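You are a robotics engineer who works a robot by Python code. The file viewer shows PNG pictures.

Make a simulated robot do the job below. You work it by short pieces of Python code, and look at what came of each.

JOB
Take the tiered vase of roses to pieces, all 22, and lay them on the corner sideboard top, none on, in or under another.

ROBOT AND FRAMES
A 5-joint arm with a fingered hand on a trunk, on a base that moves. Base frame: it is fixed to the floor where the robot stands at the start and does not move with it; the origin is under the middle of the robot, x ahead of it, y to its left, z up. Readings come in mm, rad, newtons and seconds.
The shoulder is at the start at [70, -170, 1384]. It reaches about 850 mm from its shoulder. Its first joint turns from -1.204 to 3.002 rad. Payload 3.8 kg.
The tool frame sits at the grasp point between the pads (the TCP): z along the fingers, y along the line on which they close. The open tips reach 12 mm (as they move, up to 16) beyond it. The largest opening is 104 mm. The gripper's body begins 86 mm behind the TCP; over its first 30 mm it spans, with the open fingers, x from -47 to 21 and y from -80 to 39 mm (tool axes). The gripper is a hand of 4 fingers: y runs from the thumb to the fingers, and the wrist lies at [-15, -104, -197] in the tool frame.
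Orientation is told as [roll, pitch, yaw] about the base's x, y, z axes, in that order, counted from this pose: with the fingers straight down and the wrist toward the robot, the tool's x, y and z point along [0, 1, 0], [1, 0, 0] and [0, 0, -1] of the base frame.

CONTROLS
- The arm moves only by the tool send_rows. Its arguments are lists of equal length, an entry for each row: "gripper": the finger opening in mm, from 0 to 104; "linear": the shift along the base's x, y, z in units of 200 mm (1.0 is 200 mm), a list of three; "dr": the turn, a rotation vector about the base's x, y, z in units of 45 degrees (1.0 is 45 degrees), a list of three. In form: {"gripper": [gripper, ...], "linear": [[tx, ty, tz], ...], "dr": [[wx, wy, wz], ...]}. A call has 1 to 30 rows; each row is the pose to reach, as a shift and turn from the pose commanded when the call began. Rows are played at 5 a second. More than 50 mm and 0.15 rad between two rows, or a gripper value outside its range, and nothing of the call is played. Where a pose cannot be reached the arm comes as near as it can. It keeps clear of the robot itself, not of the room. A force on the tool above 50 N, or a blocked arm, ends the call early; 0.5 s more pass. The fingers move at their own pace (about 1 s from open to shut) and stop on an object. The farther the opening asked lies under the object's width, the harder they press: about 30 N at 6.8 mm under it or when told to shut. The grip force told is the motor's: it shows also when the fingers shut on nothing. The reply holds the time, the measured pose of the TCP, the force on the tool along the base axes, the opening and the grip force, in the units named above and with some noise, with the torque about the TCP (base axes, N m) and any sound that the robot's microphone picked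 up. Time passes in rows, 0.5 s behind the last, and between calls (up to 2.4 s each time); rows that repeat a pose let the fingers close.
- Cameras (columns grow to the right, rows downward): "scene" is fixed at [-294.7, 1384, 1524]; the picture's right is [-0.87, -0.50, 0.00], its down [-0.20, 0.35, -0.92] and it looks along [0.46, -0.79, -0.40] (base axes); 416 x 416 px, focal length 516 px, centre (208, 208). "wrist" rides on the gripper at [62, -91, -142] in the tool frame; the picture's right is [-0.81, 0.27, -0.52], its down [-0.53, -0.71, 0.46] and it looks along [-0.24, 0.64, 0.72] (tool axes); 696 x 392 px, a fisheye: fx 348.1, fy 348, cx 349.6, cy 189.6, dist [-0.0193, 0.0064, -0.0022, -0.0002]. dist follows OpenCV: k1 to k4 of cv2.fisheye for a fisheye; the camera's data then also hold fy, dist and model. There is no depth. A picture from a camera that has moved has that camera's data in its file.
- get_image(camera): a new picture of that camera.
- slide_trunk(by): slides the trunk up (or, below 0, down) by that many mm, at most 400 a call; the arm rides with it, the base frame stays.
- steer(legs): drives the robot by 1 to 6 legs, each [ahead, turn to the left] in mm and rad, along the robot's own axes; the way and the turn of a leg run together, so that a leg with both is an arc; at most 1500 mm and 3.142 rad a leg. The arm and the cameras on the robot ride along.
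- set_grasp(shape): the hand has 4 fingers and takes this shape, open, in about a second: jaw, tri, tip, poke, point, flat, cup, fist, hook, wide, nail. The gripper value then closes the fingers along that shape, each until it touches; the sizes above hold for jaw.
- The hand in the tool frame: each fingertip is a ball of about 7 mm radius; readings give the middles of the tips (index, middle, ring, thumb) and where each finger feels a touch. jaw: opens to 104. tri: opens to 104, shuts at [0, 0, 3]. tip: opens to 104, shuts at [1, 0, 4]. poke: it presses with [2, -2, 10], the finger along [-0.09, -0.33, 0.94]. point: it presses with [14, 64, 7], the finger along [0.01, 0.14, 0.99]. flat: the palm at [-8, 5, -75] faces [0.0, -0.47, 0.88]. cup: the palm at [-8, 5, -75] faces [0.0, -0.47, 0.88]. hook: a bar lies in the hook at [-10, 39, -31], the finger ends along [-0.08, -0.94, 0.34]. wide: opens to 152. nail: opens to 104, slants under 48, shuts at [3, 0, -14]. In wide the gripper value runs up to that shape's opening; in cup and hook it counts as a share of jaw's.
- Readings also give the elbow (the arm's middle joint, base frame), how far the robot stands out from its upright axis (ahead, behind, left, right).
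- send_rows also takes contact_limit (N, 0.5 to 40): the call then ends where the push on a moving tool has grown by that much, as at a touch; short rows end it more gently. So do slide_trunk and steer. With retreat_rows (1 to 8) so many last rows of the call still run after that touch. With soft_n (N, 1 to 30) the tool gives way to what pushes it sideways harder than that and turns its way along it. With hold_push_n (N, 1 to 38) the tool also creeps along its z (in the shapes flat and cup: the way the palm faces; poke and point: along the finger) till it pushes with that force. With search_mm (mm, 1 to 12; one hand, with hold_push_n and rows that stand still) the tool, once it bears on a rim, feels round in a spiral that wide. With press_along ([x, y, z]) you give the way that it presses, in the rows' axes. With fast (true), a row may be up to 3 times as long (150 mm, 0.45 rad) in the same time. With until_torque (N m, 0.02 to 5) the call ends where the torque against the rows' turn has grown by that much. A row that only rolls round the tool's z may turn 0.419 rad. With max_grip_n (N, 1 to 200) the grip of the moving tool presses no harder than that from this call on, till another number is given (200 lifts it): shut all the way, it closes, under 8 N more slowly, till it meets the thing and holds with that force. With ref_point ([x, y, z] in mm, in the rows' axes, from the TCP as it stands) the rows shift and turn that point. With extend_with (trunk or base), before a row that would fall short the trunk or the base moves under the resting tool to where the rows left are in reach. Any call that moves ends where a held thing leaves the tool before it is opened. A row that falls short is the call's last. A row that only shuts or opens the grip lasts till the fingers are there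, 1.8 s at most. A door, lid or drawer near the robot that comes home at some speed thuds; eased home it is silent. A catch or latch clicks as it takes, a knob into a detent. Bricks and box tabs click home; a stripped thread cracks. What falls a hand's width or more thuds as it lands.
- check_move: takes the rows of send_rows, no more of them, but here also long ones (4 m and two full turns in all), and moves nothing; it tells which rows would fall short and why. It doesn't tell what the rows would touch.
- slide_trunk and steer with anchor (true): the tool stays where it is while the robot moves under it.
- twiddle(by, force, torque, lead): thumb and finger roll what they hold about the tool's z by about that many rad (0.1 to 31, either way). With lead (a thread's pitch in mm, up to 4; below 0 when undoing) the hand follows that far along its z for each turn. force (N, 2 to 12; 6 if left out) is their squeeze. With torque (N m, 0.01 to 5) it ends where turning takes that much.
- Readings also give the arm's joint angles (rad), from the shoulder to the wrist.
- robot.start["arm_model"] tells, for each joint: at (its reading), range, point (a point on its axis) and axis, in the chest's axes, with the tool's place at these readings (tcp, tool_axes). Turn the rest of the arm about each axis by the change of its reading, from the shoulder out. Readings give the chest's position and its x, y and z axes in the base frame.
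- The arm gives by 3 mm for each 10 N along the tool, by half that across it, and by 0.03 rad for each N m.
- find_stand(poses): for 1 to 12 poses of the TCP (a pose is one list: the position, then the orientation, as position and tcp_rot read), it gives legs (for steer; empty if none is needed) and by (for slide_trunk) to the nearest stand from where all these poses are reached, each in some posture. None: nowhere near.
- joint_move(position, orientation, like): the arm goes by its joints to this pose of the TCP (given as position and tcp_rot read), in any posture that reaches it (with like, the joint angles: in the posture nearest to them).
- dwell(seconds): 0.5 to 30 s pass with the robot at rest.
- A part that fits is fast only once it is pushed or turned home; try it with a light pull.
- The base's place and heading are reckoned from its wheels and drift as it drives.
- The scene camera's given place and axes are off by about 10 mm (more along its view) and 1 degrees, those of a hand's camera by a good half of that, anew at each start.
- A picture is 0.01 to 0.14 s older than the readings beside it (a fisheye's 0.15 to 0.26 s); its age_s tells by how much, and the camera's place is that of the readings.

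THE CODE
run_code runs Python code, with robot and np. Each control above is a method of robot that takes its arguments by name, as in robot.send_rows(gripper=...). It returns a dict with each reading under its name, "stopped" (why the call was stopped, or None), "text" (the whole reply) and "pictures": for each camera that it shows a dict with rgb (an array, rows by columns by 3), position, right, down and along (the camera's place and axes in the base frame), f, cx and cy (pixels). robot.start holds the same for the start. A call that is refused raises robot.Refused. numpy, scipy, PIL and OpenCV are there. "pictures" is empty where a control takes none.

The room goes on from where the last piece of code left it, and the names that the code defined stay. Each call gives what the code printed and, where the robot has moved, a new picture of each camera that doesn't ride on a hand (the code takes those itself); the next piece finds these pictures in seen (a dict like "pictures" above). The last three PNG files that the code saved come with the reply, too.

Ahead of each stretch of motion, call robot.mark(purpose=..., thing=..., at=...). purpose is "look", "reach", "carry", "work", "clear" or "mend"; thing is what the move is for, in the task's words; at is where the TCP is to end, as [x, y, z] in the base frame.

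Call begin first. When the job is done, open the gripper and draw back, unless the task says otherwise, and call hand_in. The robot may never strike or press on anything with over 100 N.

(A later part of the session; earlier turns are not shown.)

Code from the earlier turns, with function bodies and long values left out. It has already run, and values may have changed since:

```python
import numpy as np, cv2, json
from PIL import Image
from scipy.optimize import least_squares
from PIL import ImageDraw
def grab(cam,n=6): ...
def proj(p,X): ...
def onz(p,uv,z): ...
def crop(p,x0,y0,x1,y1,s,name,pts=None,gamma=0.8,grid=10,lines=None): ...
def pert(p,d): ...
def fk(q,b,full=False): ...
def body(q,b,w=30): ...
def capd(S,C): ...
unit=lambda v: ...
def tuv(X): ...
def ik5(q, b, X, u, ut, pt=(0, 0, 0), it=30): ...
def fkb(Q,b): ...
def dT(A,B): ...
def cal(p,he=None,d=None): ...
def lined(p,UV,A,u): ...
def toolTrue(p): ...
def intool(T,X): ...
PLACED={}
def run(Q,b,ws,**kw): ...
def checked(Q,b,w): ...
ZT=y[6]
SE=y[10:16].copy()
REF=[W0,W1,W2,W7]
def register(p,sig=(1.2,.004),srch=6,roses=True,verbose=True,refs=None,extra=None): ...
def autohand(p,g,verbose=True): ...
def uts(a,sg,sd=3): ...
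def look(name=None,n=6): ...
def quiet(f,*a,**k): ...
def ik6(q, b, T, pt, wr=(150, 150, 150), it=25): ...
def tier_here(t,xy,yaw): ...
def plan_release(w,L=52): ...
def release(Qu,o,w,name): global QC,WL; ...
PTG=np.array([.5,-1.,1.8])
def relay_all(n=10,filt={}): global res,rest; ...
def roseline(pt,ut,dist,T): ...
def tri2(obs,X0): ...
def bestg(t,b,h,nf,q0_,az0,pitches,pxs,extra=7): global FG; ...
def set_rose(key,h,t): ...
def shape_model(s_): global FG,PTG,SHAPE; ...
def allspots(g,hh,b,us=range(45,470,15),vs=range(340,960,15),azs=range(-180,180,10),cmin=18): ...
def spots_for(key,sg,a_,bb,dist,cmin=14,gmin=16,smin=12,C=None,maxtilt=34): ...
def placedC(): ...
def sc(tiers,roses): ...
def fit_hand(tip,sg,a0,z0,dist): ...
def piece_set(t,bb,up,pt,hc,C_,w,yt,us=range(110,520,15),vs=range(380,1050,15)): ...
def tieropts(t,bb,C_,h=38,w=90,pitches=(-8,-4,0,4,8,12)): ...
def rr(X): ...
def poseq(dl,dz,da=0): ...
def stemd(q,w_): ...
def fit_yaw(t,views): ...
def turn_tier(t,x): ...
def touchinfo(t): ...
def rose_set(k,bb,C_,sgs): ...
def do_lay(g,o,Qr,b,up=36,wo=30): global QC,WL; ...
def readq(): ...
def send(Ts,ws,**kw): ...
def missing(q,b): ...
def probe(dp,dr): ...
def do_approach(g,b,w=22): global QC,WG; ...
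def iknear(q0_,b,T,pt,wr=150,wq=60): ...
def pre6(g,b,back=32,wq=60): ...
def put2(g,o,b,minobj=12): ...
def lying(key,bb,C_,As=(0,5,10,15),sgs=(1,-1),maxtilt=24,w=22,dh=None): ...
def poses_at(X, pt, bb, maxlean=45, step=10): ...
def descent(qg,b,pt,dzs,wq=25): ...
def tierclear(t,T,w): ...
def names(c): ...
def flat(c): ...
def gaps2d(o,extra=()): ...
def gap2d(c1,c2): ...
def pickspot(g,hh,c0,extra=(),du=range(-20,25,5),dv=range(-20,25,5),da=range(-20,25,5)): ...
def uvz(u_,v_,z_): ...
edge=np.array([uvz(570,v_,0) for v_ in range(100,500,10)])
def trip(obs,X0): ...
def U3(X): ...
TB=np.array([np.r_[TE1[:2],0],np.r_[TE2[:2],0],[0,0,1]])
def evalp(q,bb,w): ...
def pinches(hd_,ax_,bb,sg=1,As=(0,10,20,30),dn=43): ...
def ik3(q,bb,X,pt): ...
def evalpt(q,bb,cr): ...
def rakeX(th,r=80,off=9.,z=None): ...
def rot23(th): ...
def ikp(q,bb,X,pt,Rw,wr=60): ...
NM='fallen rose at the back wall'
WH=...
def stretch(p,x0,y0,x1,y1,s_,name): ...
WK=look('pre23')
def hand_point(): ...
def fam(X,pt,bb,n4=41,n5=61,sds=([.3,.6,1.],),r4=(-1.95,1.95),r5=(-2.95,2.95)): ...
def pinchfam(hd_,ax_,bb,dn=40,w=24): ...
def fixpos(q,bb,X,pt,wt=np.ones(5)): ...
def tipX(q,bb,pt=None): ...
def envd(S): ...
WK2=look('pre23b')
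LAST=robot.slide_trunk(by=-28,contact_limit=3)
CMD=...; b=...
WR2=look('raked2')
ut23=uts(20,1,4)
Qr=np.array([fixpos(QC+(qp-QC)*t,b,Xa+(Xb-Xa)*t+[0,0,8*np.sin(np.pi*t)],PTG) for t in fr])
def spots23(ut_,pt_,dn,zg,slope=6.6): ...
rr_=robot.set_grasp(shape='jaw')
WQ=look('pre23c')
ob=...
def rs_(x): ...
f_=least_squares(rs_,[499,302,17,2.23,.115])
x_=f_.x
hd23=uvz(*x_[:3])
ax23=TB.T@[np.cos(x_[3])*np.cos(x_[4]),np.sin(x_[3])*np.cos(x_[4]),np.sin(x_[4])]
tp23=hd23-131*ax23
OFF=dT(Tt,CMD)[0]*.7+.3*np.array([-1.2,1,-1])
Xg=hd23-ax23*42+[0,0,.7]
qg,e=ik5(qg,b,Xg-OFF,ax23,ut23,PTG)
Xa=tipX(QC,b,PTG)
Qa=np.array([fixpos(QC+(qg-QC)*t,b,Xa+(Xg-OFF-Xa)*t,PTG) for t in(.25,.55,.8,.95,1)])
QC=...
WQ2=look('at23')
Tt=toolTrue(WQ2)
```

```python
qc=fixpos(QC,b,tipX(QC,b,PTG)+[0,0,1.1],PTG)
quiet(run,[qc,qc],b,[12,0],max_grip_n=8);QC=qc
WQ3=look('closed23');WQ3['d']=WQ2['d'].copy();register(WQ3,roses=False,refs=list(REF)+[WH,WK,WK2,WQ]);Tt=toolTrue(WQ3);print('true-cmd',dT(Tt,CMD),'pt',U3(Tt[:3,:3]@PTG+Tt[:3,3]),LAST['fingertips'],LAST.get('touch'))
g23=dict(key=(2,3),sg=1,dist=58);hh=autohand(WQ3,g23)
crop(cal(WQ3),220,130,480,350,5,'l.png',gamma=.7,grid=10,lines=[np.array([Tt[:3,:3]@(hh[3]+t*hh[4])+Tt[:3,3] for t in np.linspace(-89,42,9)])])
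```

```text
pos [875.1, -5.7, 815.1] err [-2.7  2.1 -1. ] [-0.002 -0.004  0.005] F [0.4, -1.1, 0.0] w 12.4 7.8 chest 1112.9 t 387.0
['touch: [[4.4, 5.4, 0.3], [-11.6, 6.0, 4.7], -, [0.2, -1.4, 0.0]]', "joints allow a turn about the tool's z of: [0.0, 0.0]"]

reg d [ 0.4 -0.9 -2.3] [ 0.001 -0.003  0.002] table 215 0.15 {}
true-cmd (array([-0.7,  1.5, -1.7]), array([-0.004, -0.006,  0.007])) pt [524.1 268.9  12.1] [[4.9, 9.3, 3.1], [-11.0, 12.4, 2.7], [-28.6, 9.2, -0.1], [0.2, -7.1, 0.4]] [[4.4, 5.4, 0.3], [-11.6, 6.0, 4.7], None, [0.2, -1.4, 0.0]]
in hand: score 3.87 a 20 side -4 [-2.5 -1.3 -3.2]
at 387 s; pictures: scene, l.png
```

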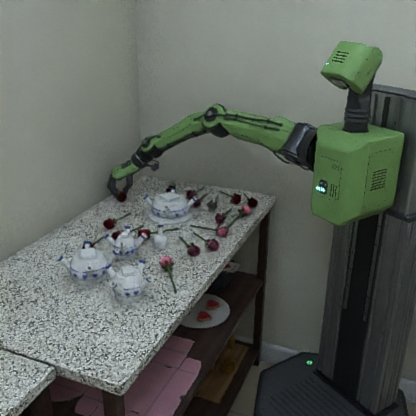

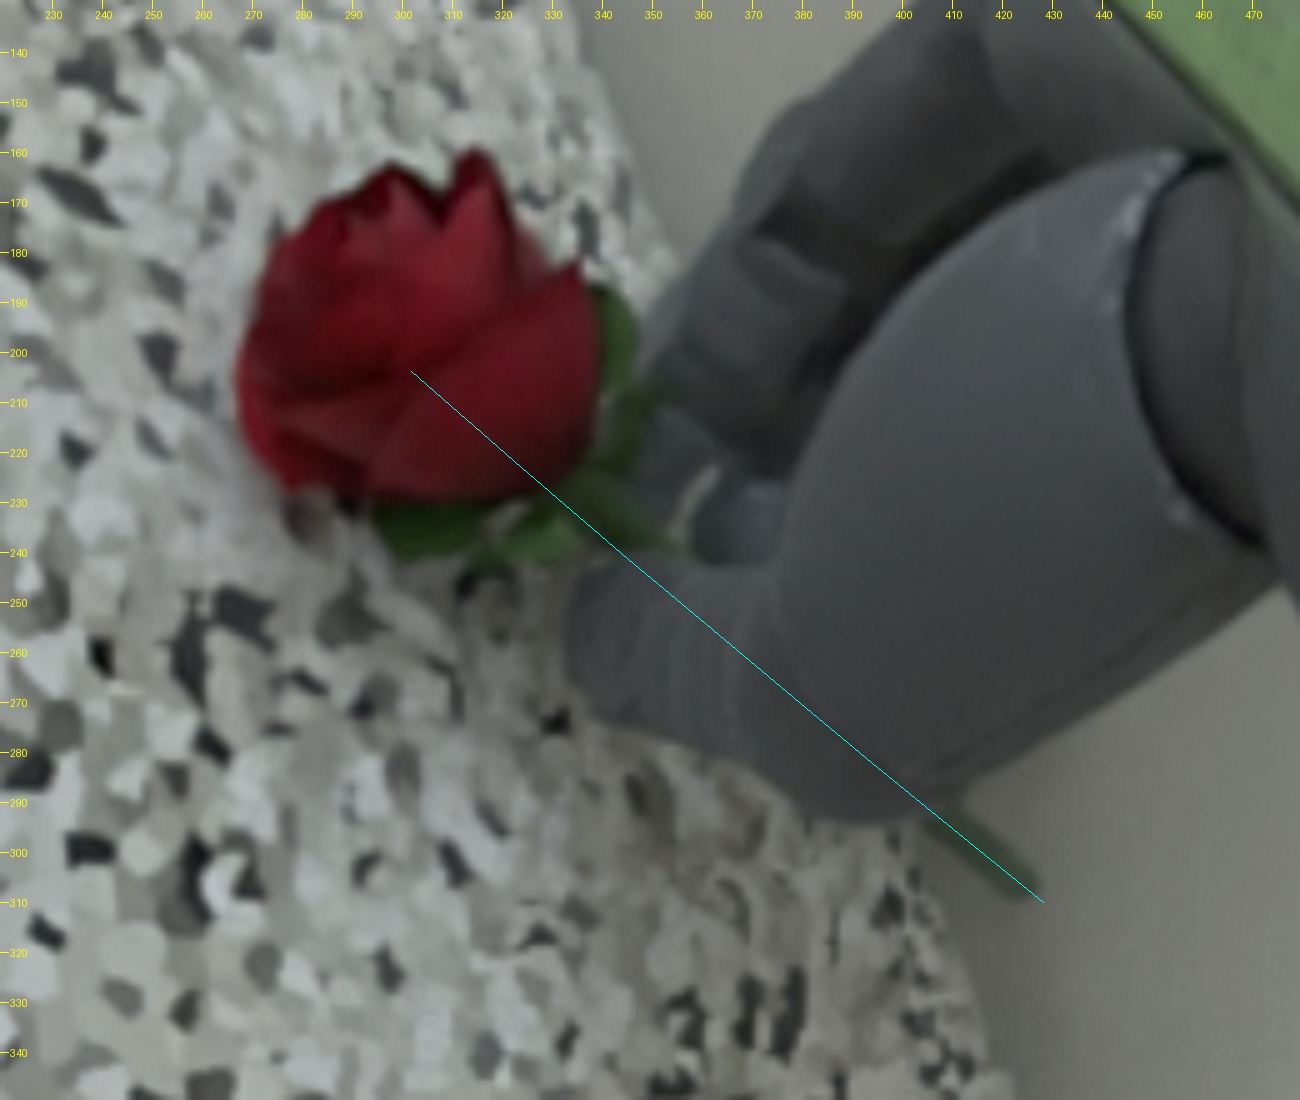

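```python
pt23=np.array([-2.5,2.5,1.8]);ut23=uts(17,1,-1);qg=QC.copy();OFF=np.array([-.7,1.3,-1.])
print(U3(tipX(QC,b,pt23)+OFF),TB@fk(QC,b)[:3,:3]@ut23)
S23=spots23(ut23,pt23,42,14)
S23.sort(key=lambda o:-(o['sc']-.12*np.linalg.norm(o['X']-tipX(QC,b,pt23))-.15*abs(o['g'][2]-126)))
print()
for o in S23[:6]:print(o['g'],o['q'].round(2),o['cl'].round(1),'tilt %.0f gap %.0f tip u %.0f'%(o['tilt'],o['g2'],o['ut']))
```

```text
[527.2 271.1  12.6] [-0.653  0.755  0.053]
[450. 230. 165.] [-0.81  1.57  0.56  1.08  1.25] [95.  4. 51.] tilt 6 gap 51 tip u 535
[460. 270. 165.] [-0.87  1.67  0.66  0.96  1.32] [85.  5. 77.] tilt 2 gap 58 tip u 545
[460. 260. 165.] [-0.93  1.7   0.63  0.98  1.33] [84.  4. 80.] tilt -2 gap 62 tip u 545
[450. 240. 165.] [-0.72  1.52  0.56  1.09  1.23] [96.  2. 52.] tilt 11 gap 60 tip u 535
[460. 280. 165.] [-0.81  1.63  0.69  0.95  1.31] [85.  4. 69.] tilt 6 gap 54 tip u 545
[460. 250. 165.] [-1.    1.73  0.6   1.    1.35] [84.  3. 77.] tilt -6 gap 68 tip u 545

[460. 270. 165.] [-0.87  1.67  0.66  0.96  1.32] [84.7  5.5 76.6] tilt 2 gap 58 tip u 545
[450. 230. 165.] [-0.81  1.57  0.56  1.08  1.25] [95.3  4.2 51. ] tilt 6 gap 51 tip u 535
[460. 260. 165.] [-0.93  1.7   0.63  0.98  1.33] [84.3  4.1 80.4] tilt -2 gap 62 tip u 545
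[460. 280. 165.] [-0.81  1.63  0.69  0.95  1.31] [85.2  4.4 69.2] tilt 6 gap 54 tip u 545
[450. 240. 165.] [-0.72  1.52  0.56  1.09  1.23] [96.2  1.8 51.6] tilt 11 gap 60 tip u 535
[460. 250. 165.] [-1.    1.73  0.6   1.    1.35] [83.9  2.7 76.7] tilt -6 gap 68 tip u 545
at 387 s; pictures: none, as the robot has not moved
```

```python
o=S23[0];Xf=o['X']+[0,0,-.8]-OFF;qf,e=ik5(o['q'],b,Xf,o['u'],ut23,pt23);Xa=tipX(QC,b,pt23)
steps=[(0,5),(.04,12),(.2,18),(.42,20),(.64,20),(.84,17),(.96,10),(1,3),(1,0)]
Qm=np.array([fixpos(QC+(qf-QC)*t,b,Xa+(Xf-Xa)*t+[0,0,z],pt23) for t,z in steps])
for q in Qm:
    T_=fk(q,b);Pp=T_[:3,:3]@pt23+T_[:3,3]+OFF;d=T_[:3,:3]@ut23;print(q.round(2),U3(Pp),'tip',U3(Pp-89*d),'head',U3(Pp+42*d),np.round(evalp(q,b,8)[:3]))
print(checked(Qm,b,0),[round(np.linalg.norm(dT(fk(Qm[i+1],b),fk(Qm[i],b))[1]),3) for i in range(len(Qm)-1)])
Qu=[qf]
for z in(8,24,40):Qu.append(fixpos(Qu[-1],b,Xf+[0,0,z],pt23))
Qu=np.array(Qu)
for q in Qu:print(q.round(2),np.round(evalp(q,b,32)[:3]),capd(body(q,b,32)[1],o['caps']).min().round(1))
```

```text
[-0.93  1.74  0.77  0.43  1.84] [527.2 271.1  17.6] tip [585.4 204.1  11. ] head [499.7 302.7  20.8] [14.  9. 74.]
[-0.91  1.73  0.74  0.5   1.83] [524.5 271.1  24.7] tip [584.3 205.8  15.2] head [496.3 301.8  29.1] [16. 16. 79.]
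[-0.88  1.72  0.69  0.63  1.75] [513.7 270.9  30.8] tip [579.5 212.   19.1] head [482.7 298.7  36.3] [26. 22. 83.]
[-0.87  1.71  0.66  0.76  1.64] [499.  270.6  32.9] tip [571.9 221.1  20.5] head [464.5 294.   38.7] [41. 24. 85.]
[-0.87  1.7   0.63  0.88  1.53] [484.2 270.4  33. ] tip [563.  231.1  20.6] head [447.  289.   38.9] [57. 24. 88.]
[-0.87  1.69  0.63  0.96  1.42] [470.7 270.2  30.1] tip [553.8 240.5  18. ] head [431.6 284.2  35.8] [73. 21. 89.]
[-0.87  1.68  0.64  0.99  1.35] [462.7 270.   23.2] tip [547.6 246.   11.8] head [422.6 281.4  28.5] [83. 14. 85.]
[-0.88  1.68  0.65  0.97  1.33] [460.  270.   16.2] tip [545.4 247.4   5.6] head [419.7 280.7  21.2] [86.  7. 79.]
[-0.88  1.68  0.66  0.96  1.32] [460.  270.   13.2] tip [545.4 247.1   3. ] head [419.7 280.8  18. ] [86.  4. 76.]
True [np.float64(0.041), np.float64(0.104), np.float64(0.14), np.float64(0.138), np.float64(0.122), np.float64(0.069), np.float64(0.021), np.float64(0.006)]
[-0.88  1.68  0.66  0.96  1.32] [85.  4. 76.] 8.2
[-0.87  1.68  0.64  1.    1.33] [85. 13. 84.] 8.1
[-0.86  1.69  0.59  1.07  1.34] [85. 29. 92.] 12.3
[-0.84  1.69  0.55  1.13  1.35] [85. 44. 94.] 21.9
at 387 s; pictures: scene
```

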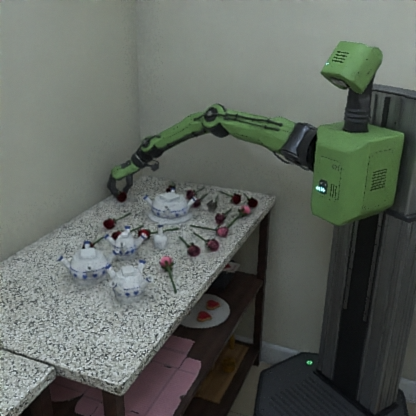

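```python
robot.mark(purpose='mend',thing=NM,at=fk(qf,b)[:3,3].round().tolist())
quiet(run,Qm,b,0)
if not LAST['stopped']:QC=Qm[-1]
WF=look('down23');WF['d']=WQ3['d'].copy();register(WF,roses=False,refs=list(REF)+[WH,WK,WK2,WQ]);Tt=toolTrue(WF);print('pt',U3(Tt[:3,:3]@pt23+Tt[:3,3]),LAST.get('touch'))
crop(cal(WF),0,0,696,392,2,'l.png',gamma=.7,grid=20,lines=[edge,np.linspace(o['caps'][0,:3],o['caps'][0,3:6],5)])
```

```text
pos [810.3, -18.9, 815.2] err [-1.8  1.1 -1.8] [ 0.004 -0.001  0.002] F [-0.6, -0.2, -0.2] w 8.7 7.9 chest 1110.8 t 389.3
['touch: [[5.7, 3.4, 0.4], [-10.7, 5.2, 3.7], -, [1.8, -1.1, 0.9]]', "joints allow a turn about the tool's z of: [0.0, 0.0]"]

reg d [-0.9 -1.4  0.1] [-0.002 -0.007 -0.002] table 231 0.2 {}
pt [460.  268.8  12.8] [[5.7, 3.4, 0.4], [-10.7, 5.2, 3.7], None, [1.8, -1.1, 0.9]]
at 389 s; pictures: scene, l.png
```

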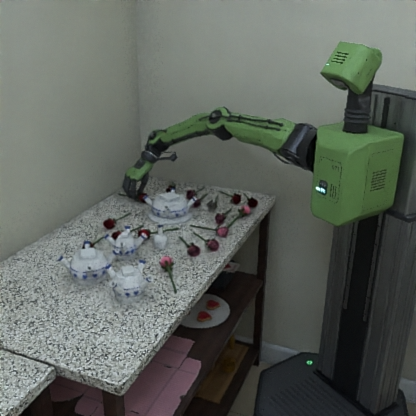

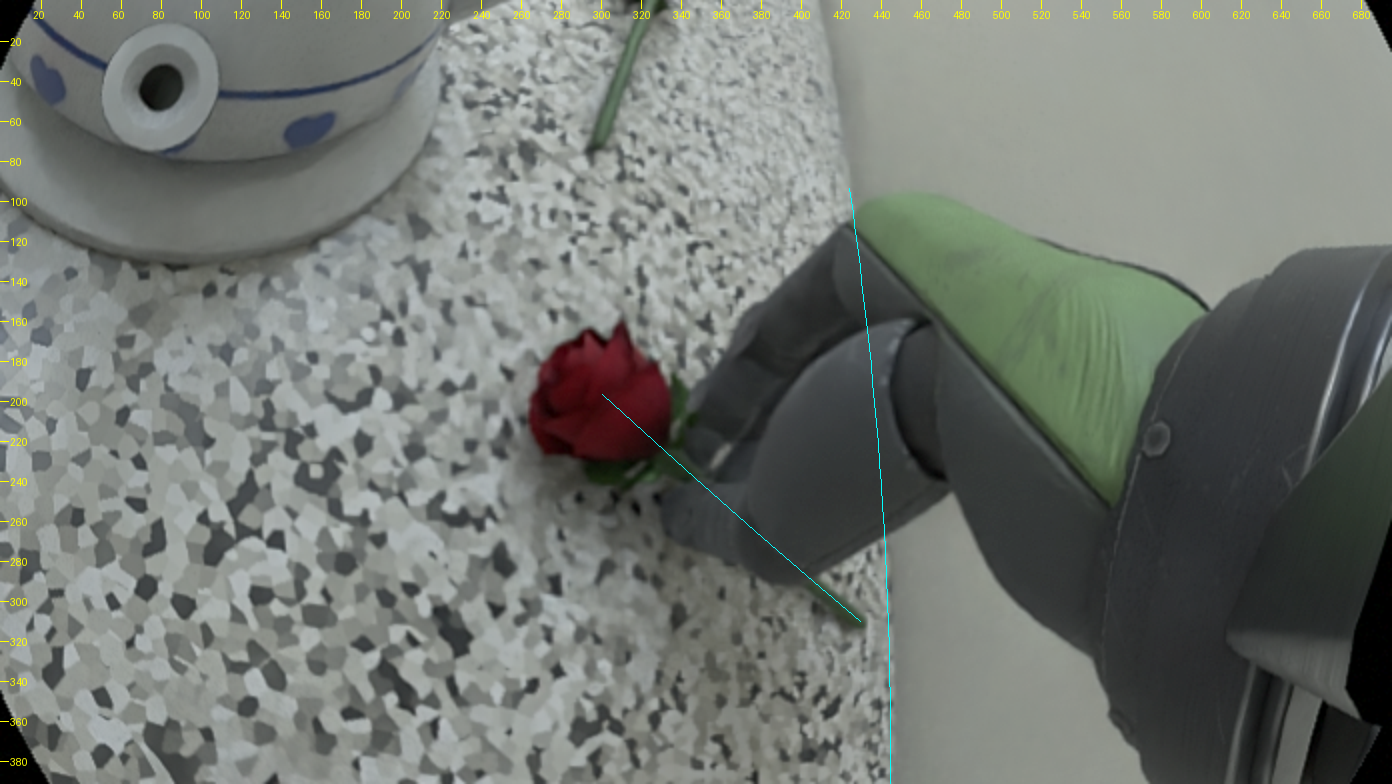

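```python
o['key']=(2,3);o['sg']=1;PLACED[2,3]=dict(PLACED[2,3],caps=o['caps'],X=o['X'])
cw=cal(WF);Rc=Tt[:3,:3].T@np.array([cw['right'],cw['down'],cw['along']]).T;pcam=Tt[:3,:3].T@(cw['position']-Tt[:3,3])
KP=np.vstack([x['caps'][0,[0,1,2]] for x in PLACED.values()]+[x['caps'][0,3:6] for x in PLACED.values()]);wK=np.where(tuv(KP)[:,1]<480,1.5,.5)
mk=Image.new('L',(696,392),0);ImageDraw.Draw(mk).polygon([(415,95),(470,85),(600,135),(696,110),(696,392),(545,392),(530,320),(460,280),(390,315),(305,300),(320,200),(360,130)],fill=1);mk=np.array(mk)
rng=np.random.default_rng(0);Qs_=rng.uniform([-.9,.2,.6,-1.9,-.5],[2.,1.9,2.3,1.6,2.9],(60000,5));R,p,P2_,_=fkb(Qs_,b);uvp=tuv(p)
k_=(p[:,2]>ZT+230)&(p[:,2]<ZT+520)&(uvp[:,0]<380)&(uvp[:,1]>150)&(uvp[:,1]<750);Qs_,R,p=Qs_[k_],R[k_],p[k_]
cpos=R@pcam+p;D_=np.einsum('nji,nkj->nki',R@Rc,KP[None]-cpos[:,None]);th_=np.arctan2(np.hypot(D_[...,0],D_[...,1]),D_[...,2]);ph=np.arctan2(D_[...,1],D_[...,0]);rr=348*th_*(1-.0193*th_**2)
xx,yy=349.6+rr*np.cos(ph),189.6+rr*np.sin(ph);vis=(xx>20)&(xx<680)&(yy>10)&(yy<382);vis&=mk[np.clip(yy,0,391).astype(int),np.clip(xx,0,695).astype(int)]==0
sc_=vis@wK-3*np.abs(Qs_-QC).max(1)-1*np.abs(Qs_-QC).sum(1);END=[]
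for i in np.argsort(-sc_)[:60]:
    e_=evalp(Qs_[i],b,60)
    if min(e_[0],e_[2],e_[3],e_[4])>75:END.append(Qs_[i]);print(Qs_[i].round(2),U3(p[i]),vis[i].sum(),len(KP),round(sc_[i],1),np.round(e_[:5]),(TB@R[i][:,2]).round(2))
    if len(END)>7:break
```

```text
[-0.27  1.82  0.9   1.4   1.42] [373.5 469.9 262.2] 18 42 7.6 [127. 234. 177. 241. 157.] [-0.    0.54 -0.84]
[-0.2   1.73  1.11  1.51  0.67] [315.  507.2 246.4] 18 42 5.6 [146. 223. 159. 245. 145.] [ 0.07  0.8  -0.59]
[-0.17  1.89  1.31  1.51  0.45] [251.1 550.3 289.4] 17 42 3.9 [183. 253. 207. 237. 158.] [-0.02  0.83 -0.56]
[-0.16  1.76  1.14  1.37  1.24] [315.1 518.2 266.2] 14 42 3.1 [151. 235. 195. 244. 145.] [-0.05  0.66 -0.75]
[-0.04  1.9   1.2   1.47  0.83] [287.5 532.2 352.7] 15 42 2.4 [176. 253. 272. 236. 147.] [ 0.1   0.78 -0.61]
[-0.43  1.86  0.8   1.51  2.31] [347.5 447.2 249.7] 15 42 2.3 [117. 231. 169. 238. 173.] [-0.55  0.39 -0.74]
[-0.4   1.87  0.92  1.52 -0.01] [379.2 489.7 244. ] 16 42 2.2 [126. 223. 175. 238. 173.] [ 0.31  0.85 -0.44]
[-0.05  1.72  1.19  1.49  0.85] [290.  522.8 294.5] 14 42 2.1 [159. 253. 195. 245. 138.] [-0.    0.83 -0.56]
at 389 s; pictures: none, as the robot has not moved
```

```python
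def visq(Qx,bb):
    R,p,_,_=fkb(Qx,bb);cpos=R@pcam+p;D_=np.einsum('nji,nkj->nki',R@Rc,KP[None]-cpos[:,None]);th_=np.arctan2(np.hypot(D_[...,0],D_[...,1]),D_[...,2]);ph=np.arctan2(D_[...,1],D_[...,0]);rr=348*th_*(1-.0193*th_**2)
    xx,yy=349.6+rr*np.cos(ph),189.6+rr*np.sin(ph);vis=(xx>20)&(xx<680)&(yy>10)&(yy<382);vis&=mk[np.clip(yy,0,391).astype(int),np.clip(xx,0,695).astype(int)]==0
    return vis,R,p
b4=b.copy();b4[3]=1382.4
print(visq(Qu[-1:],b4)[0].sum())
Qs_=rng.uniform([-.9,.0,.6,-1.9,-1.5],[2.,1.9,2.4,1.6,2.9],(150000,5));R,p,_,_=fkb(Qs_,b4);uvp=tuv(p)
Qs_=Qs_[(p[:,2]>ZT+230)&(p[:,2]<ZT+620)&(uvp[:,0]<400)&(uvp[:,1]>120)&(uvp[:,1]<750)];vis,R,p=visq(Qs_,b4)
sc_=vis@wK-4*np.abs(Qs_-Qu[-1]).max(1)-1.5*np.abs(Qs_-Qu[-1]).sum(1);END=[]
for i in np.argsort(-sc_)[:60]:
    e_=evalp(Qs_[i],b4,60)
    if min(e_[0],e_[2],e_[3],e_[4])>75:END.append(Qs_[i]);print(Qs_[i].round(2),U3(p[i]),vis[i].sum(),len(KP),round(sc_[i],1),np.round(e_[:5]),(TB@R[i][:,2]).round(2))
    if len(END)>7:break
print(Qu[-1].round(2))
```

```text
23
[-0.88  1.88  0.74  1.5   1.51] [352.  378.7 361.6] 26 42 22.2 [111. 349. 279. 237. 200.] [-0.29  0.04 -0.96]
[-0.88  1.62  0.64  1.55  1.08] [338.  277.4 295.5] 26 42 22.0 [147. 278. 210. 248.  94.] [-0.12  0.2  -0.97]
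[-0.88  1.8   0.88  1.13  1.27] [381.4 377.  291.5] 28 42 21.8 [133. 280. 211. 242. 179.] [-0.02  0.06 -1.  ]
[-0.74  1.6   0.67  1.46  1.07] [369.3 311.3 313.5] 28 42 21.3 [142. 293. 231. 248. 108.] [ 0.01  0.3  -0.95]
[-0.84  1.69  0.83  1.19  0.82] [393.3 343.5 279.7] 28 42 20.6 [141. 267. 200. 246. 153.] [ 0.22  0.19 -0.96]
[-0.84  1.78  0.81  1.49  1.4 ] [329.5 366.4 332.9] 23 42 19.0 [127. 317. 248. 243. 173.] [-0.3   0.13 -0.95]
[-0.69  1.53  0.79  1.23  1.64] [362.7 338.7 287.4] 25 42 18.0 [152. 268. 204. 248. 121.] [-0.24  0.37 -0.9 ]
[-0.89  1.53  0.74  1.6   0.99] [287.9 277.3 264.3] 21 42 17.8 [175. 242. 171. 248.  80.] [-0.21  0.3  -0.93]
[-0.84  1.69  0.55  1.13  1.35]
at 389 s; pictures: none, as the robot has not moved
```

```python
Qu2=np.vstack([[fixpos(qf,b,Xf+[0,0,.8],pt23)],Qu[1:]]);print(checked(Qu2,b,30))
robot.mark(purpose='clear',thing=NM,at=fk(Qu2[-1],b4)[:3,3].round().tolist())
quiet(run,Qu2,b,[24,28,32,40])
if not LAST['stopped']:
    QC=Qu2[-1];print(LAST.get('touch'),LAST.get('sound'))
    WE0=look('laid23');WE0['d']=WF['d'].copy()
    if not LAST.get('touch'):
        LAST=robot.slide_trunk(by=270);print(LAST['stopped'],LAST['position'],LAST.get('sound'));b=b4.copy();CMD=fk(QC,b)
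        WE=look('end');WE['d']=np.zeros(6);register(WE,roses=False,refs=list(REF)+[WH])
        crop(cal(WE),0,0,696,392,2,'l.png',gamma=.7,grid=20,lines=[edge])
    crop(cal(WE0),0,0,696,392,2,'a.png',gamma=.7,grid=20,lines=[edge])
```

```text
True
pos [810.5, -19.3, 857.6] err [-1.7  0.9  0.6] [-0.001 -0.002  0.006] F [0.5, 0.0, 0.6] w 36.2 0.0 chest 1110.9 t 390.6
["joints allow a turn about the tool's z of: [0.0, 0.0]"]

None None
None [808.8, -20.0, 1125.7] None
reg d [ 0.  -1.6  0.3] [ 0.    -0.006 -0.001] table 855 0.18 {}
at 394 s; pictures: scene, l.png, a.png
```

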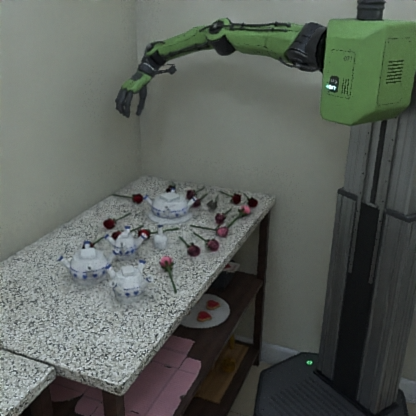

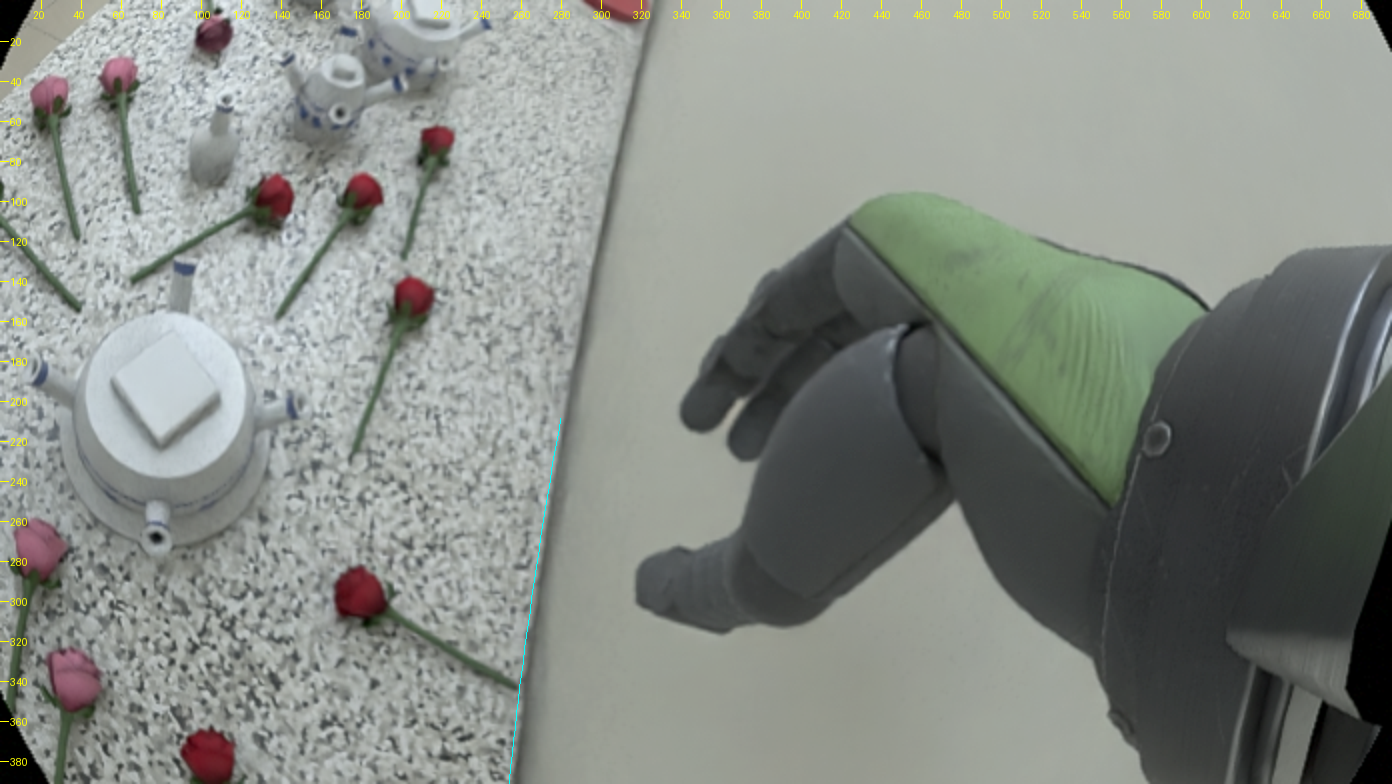

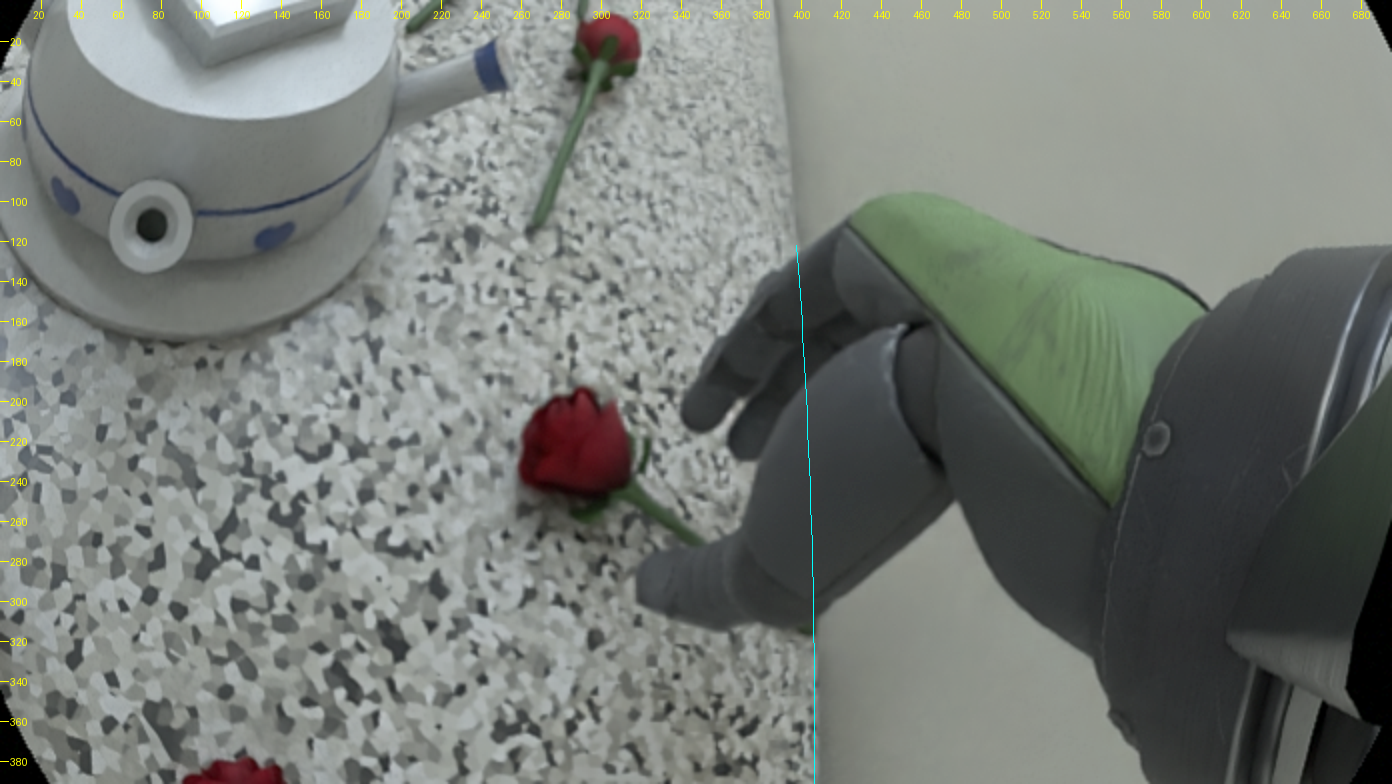

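```python
register(WE0,roses=False,refs=list(REF)+[WH,WK,WK2,WQ])
WE2=look('end2');WE2['d']=WE['d'].copy();register(WE2,roses=False,refs=list(REF)+[WH])
crop(cal(WE2),155,265,285,365,9,'a.png',gamma=.7,grid=10,lines=[edge])
print('head now',U3(np.ravel(onz(cal(WE2),np.array([179.,295]),ZT+17))),'after lift',U3(np.ravel(onz(cal(WE0),np.array([286.,221]),ZT+17))),'held',U3(np.ravel(onz(cal(WF),np.array([298.,197]),ZT+18))))
print('tip now',U3(np.ravel(onz(cal(WE2),np.array([258.,342.5]),ZT+3))),'held',U3(np.ravel(onz(cal(WF),np.array([428.,312]),ZT+3))))
print(trip([(WE2,(179,295)),(WE0,(286,221))],hd23)[0],U3(trip([(WE2,(179,295)),(WE0,(286,221))],hd23)[0]))
```

```text
reg d [-0.7 -1.6  0.3] [-0.    -0.008 -0.001] table 274 0.19 {}
reg d [-0.2 -1.7  0.2] [ 0.    -0.007 -0.001] table 858 0.18 {}
head now [437.4 289.9  17. ] after lift [437.5 291.2  17. ] held [418.5 280.5  18. ]
tip now [566.1 260.    3. ] held [544.5 245.9   3. ]
[787.309  -6.504 820.708] [436.5 289.8  19.1]
at 394 s; pictures: a.png
```

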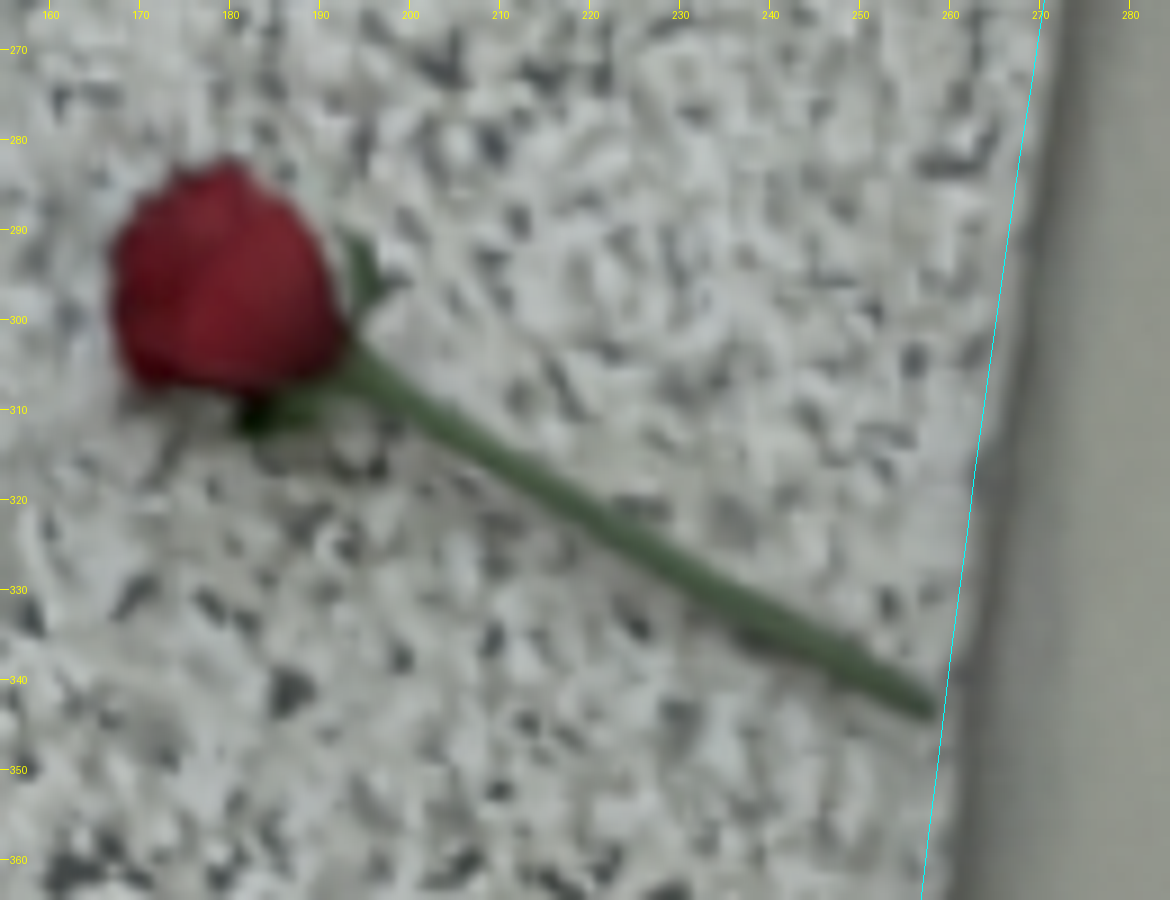

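```python
h_=uvz(437.4,290,17);t_=uvz(566,260,3);d_=unit(h_-t_);PLACED[2,3]['caps']=np.array([np.r_[t_,h_,3],np.r_[h_-5*d_,h_+2*d_,20]])
Ls=[np.linspace(x['caps'][0,:3],x['caps'][0,3:6],5) for k_,x in PLACED.items() if not isinstance(k_,str)]
Sg=grab('scene');Sp=pert(Sg,SE)
crop(Sp,140,170,280,270,10,'a.png',gamma=.7,grid=10)
crop(Sp,140,170,280,270,10,'b.png',gamma=.7,grid=10,lines=Ls)
crop(Sp,45,175,275,315,6,'c.png',gamma=.7,grid=10)
print(len(PLACED)+1,[(k_,round(gaps2d(x)[0])) for k_,x in PLACED.items()])
```

```text
22 [((5, 0), 27), ((2, 2), 17), ((1, 2), 17), ((3, 2), 22), ((4, 2), 22), ((1, 3), 45), ((4, 3), 23), ((4, 1), 23), ((4, 0), 28), ('T5', 30), ('T4', 32), ((3, 1), 30), ((3, 0), 28), ((3, 3), 62), ('T3', 32), ((2, 1), 24), ((2, 0), 24), ((2, 3), 72), ('T2', 32), ((1, 1), 30), ((1, 0), 30)]
at 394 s; pictures: a.png, b.png, c.png
```

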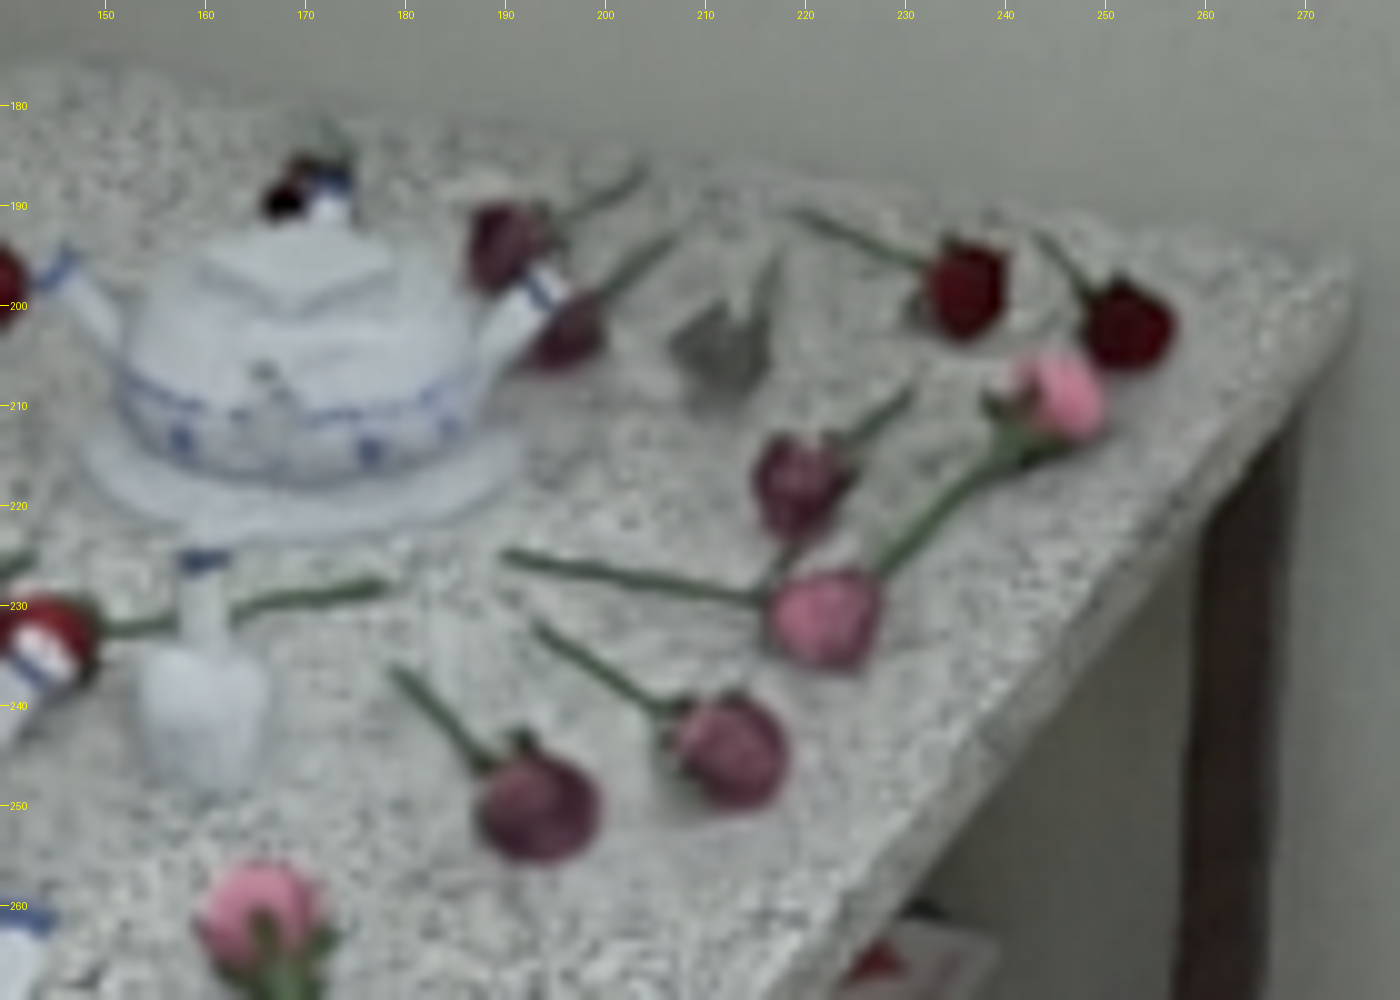

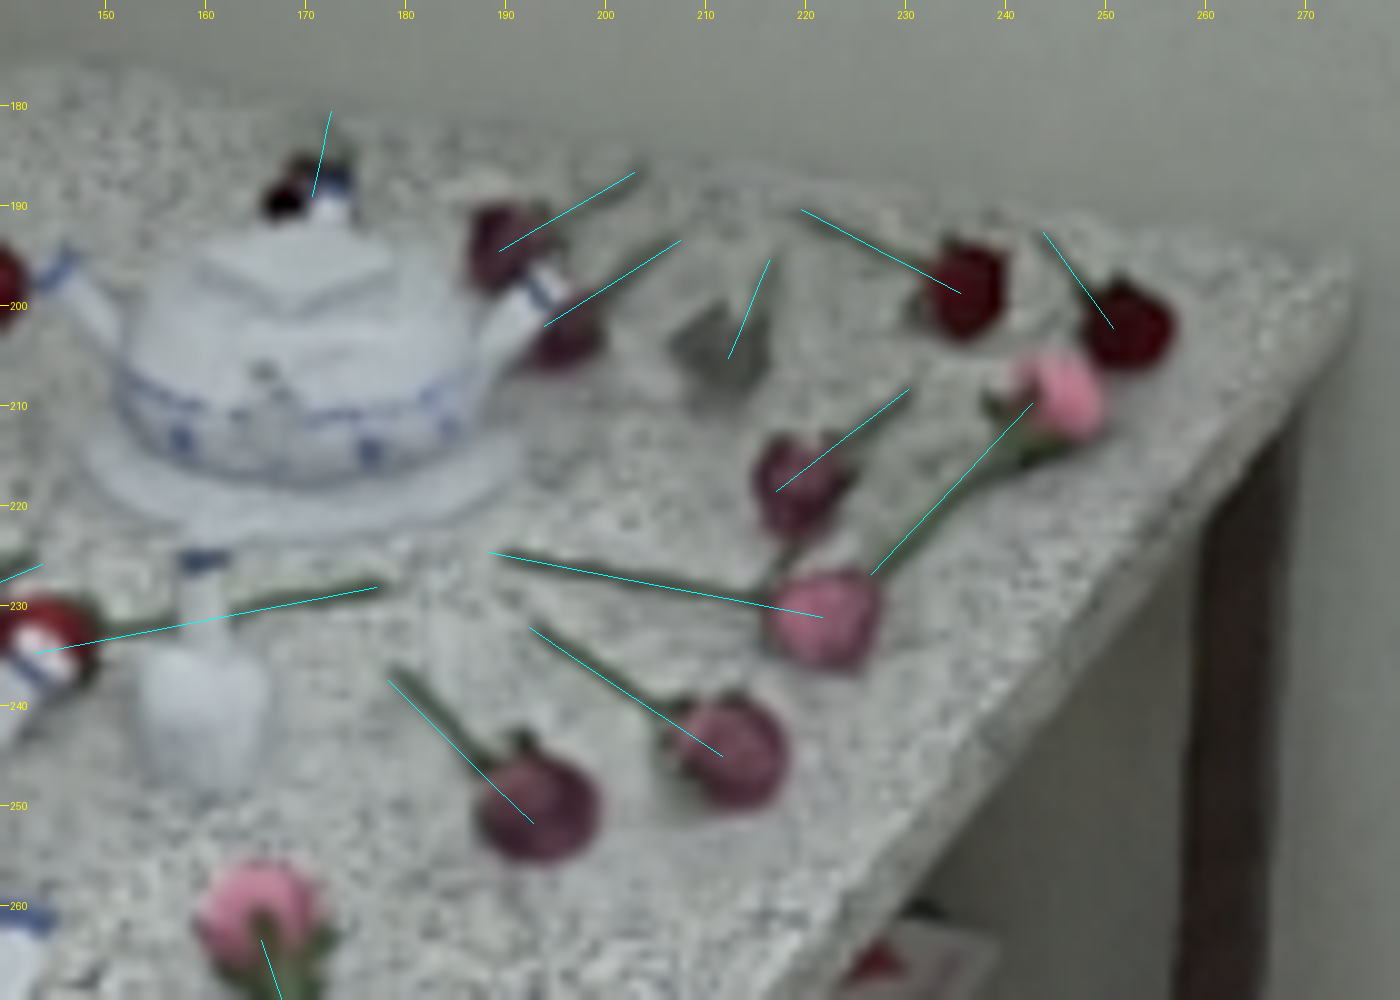

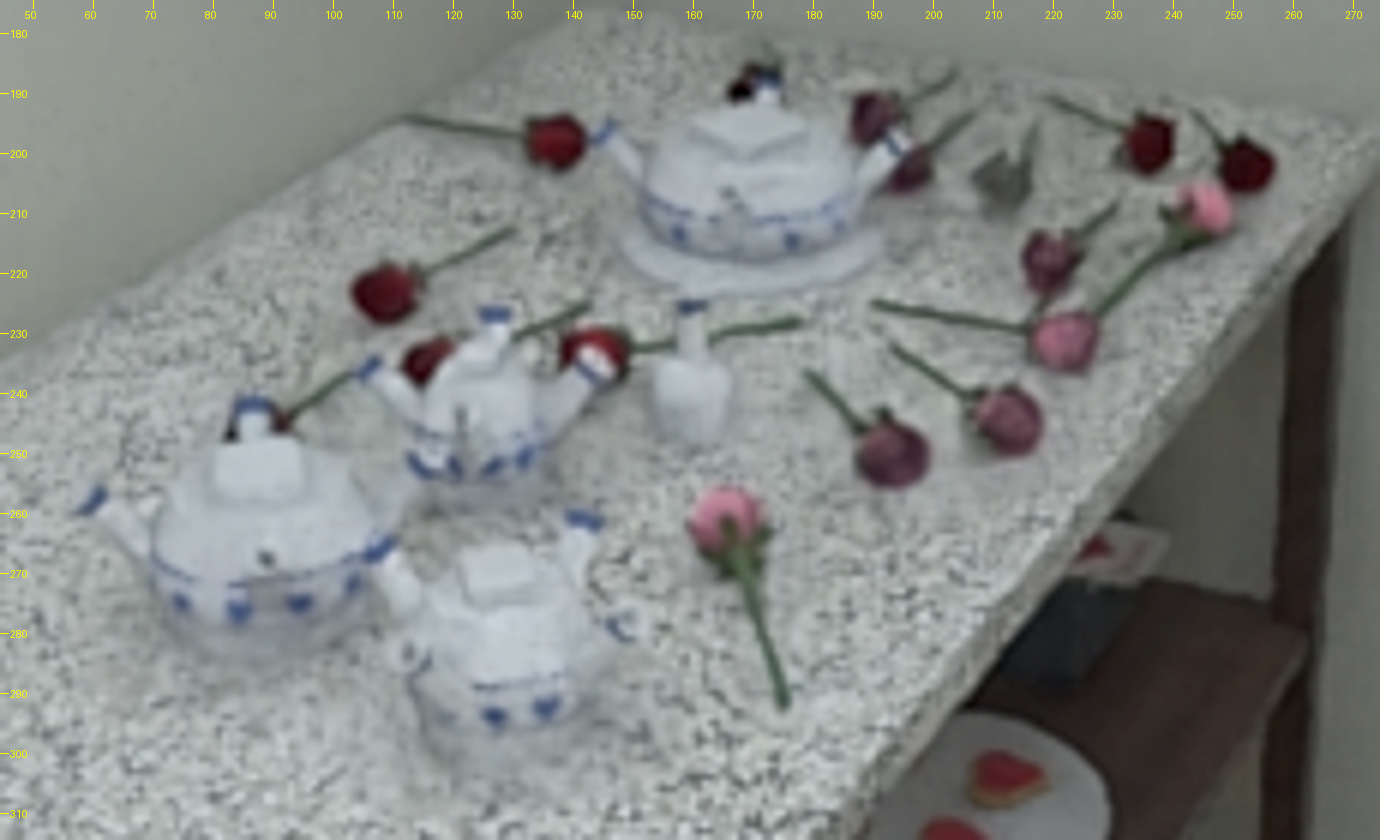

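Request:
hand_in()

```text
Handed in.
```

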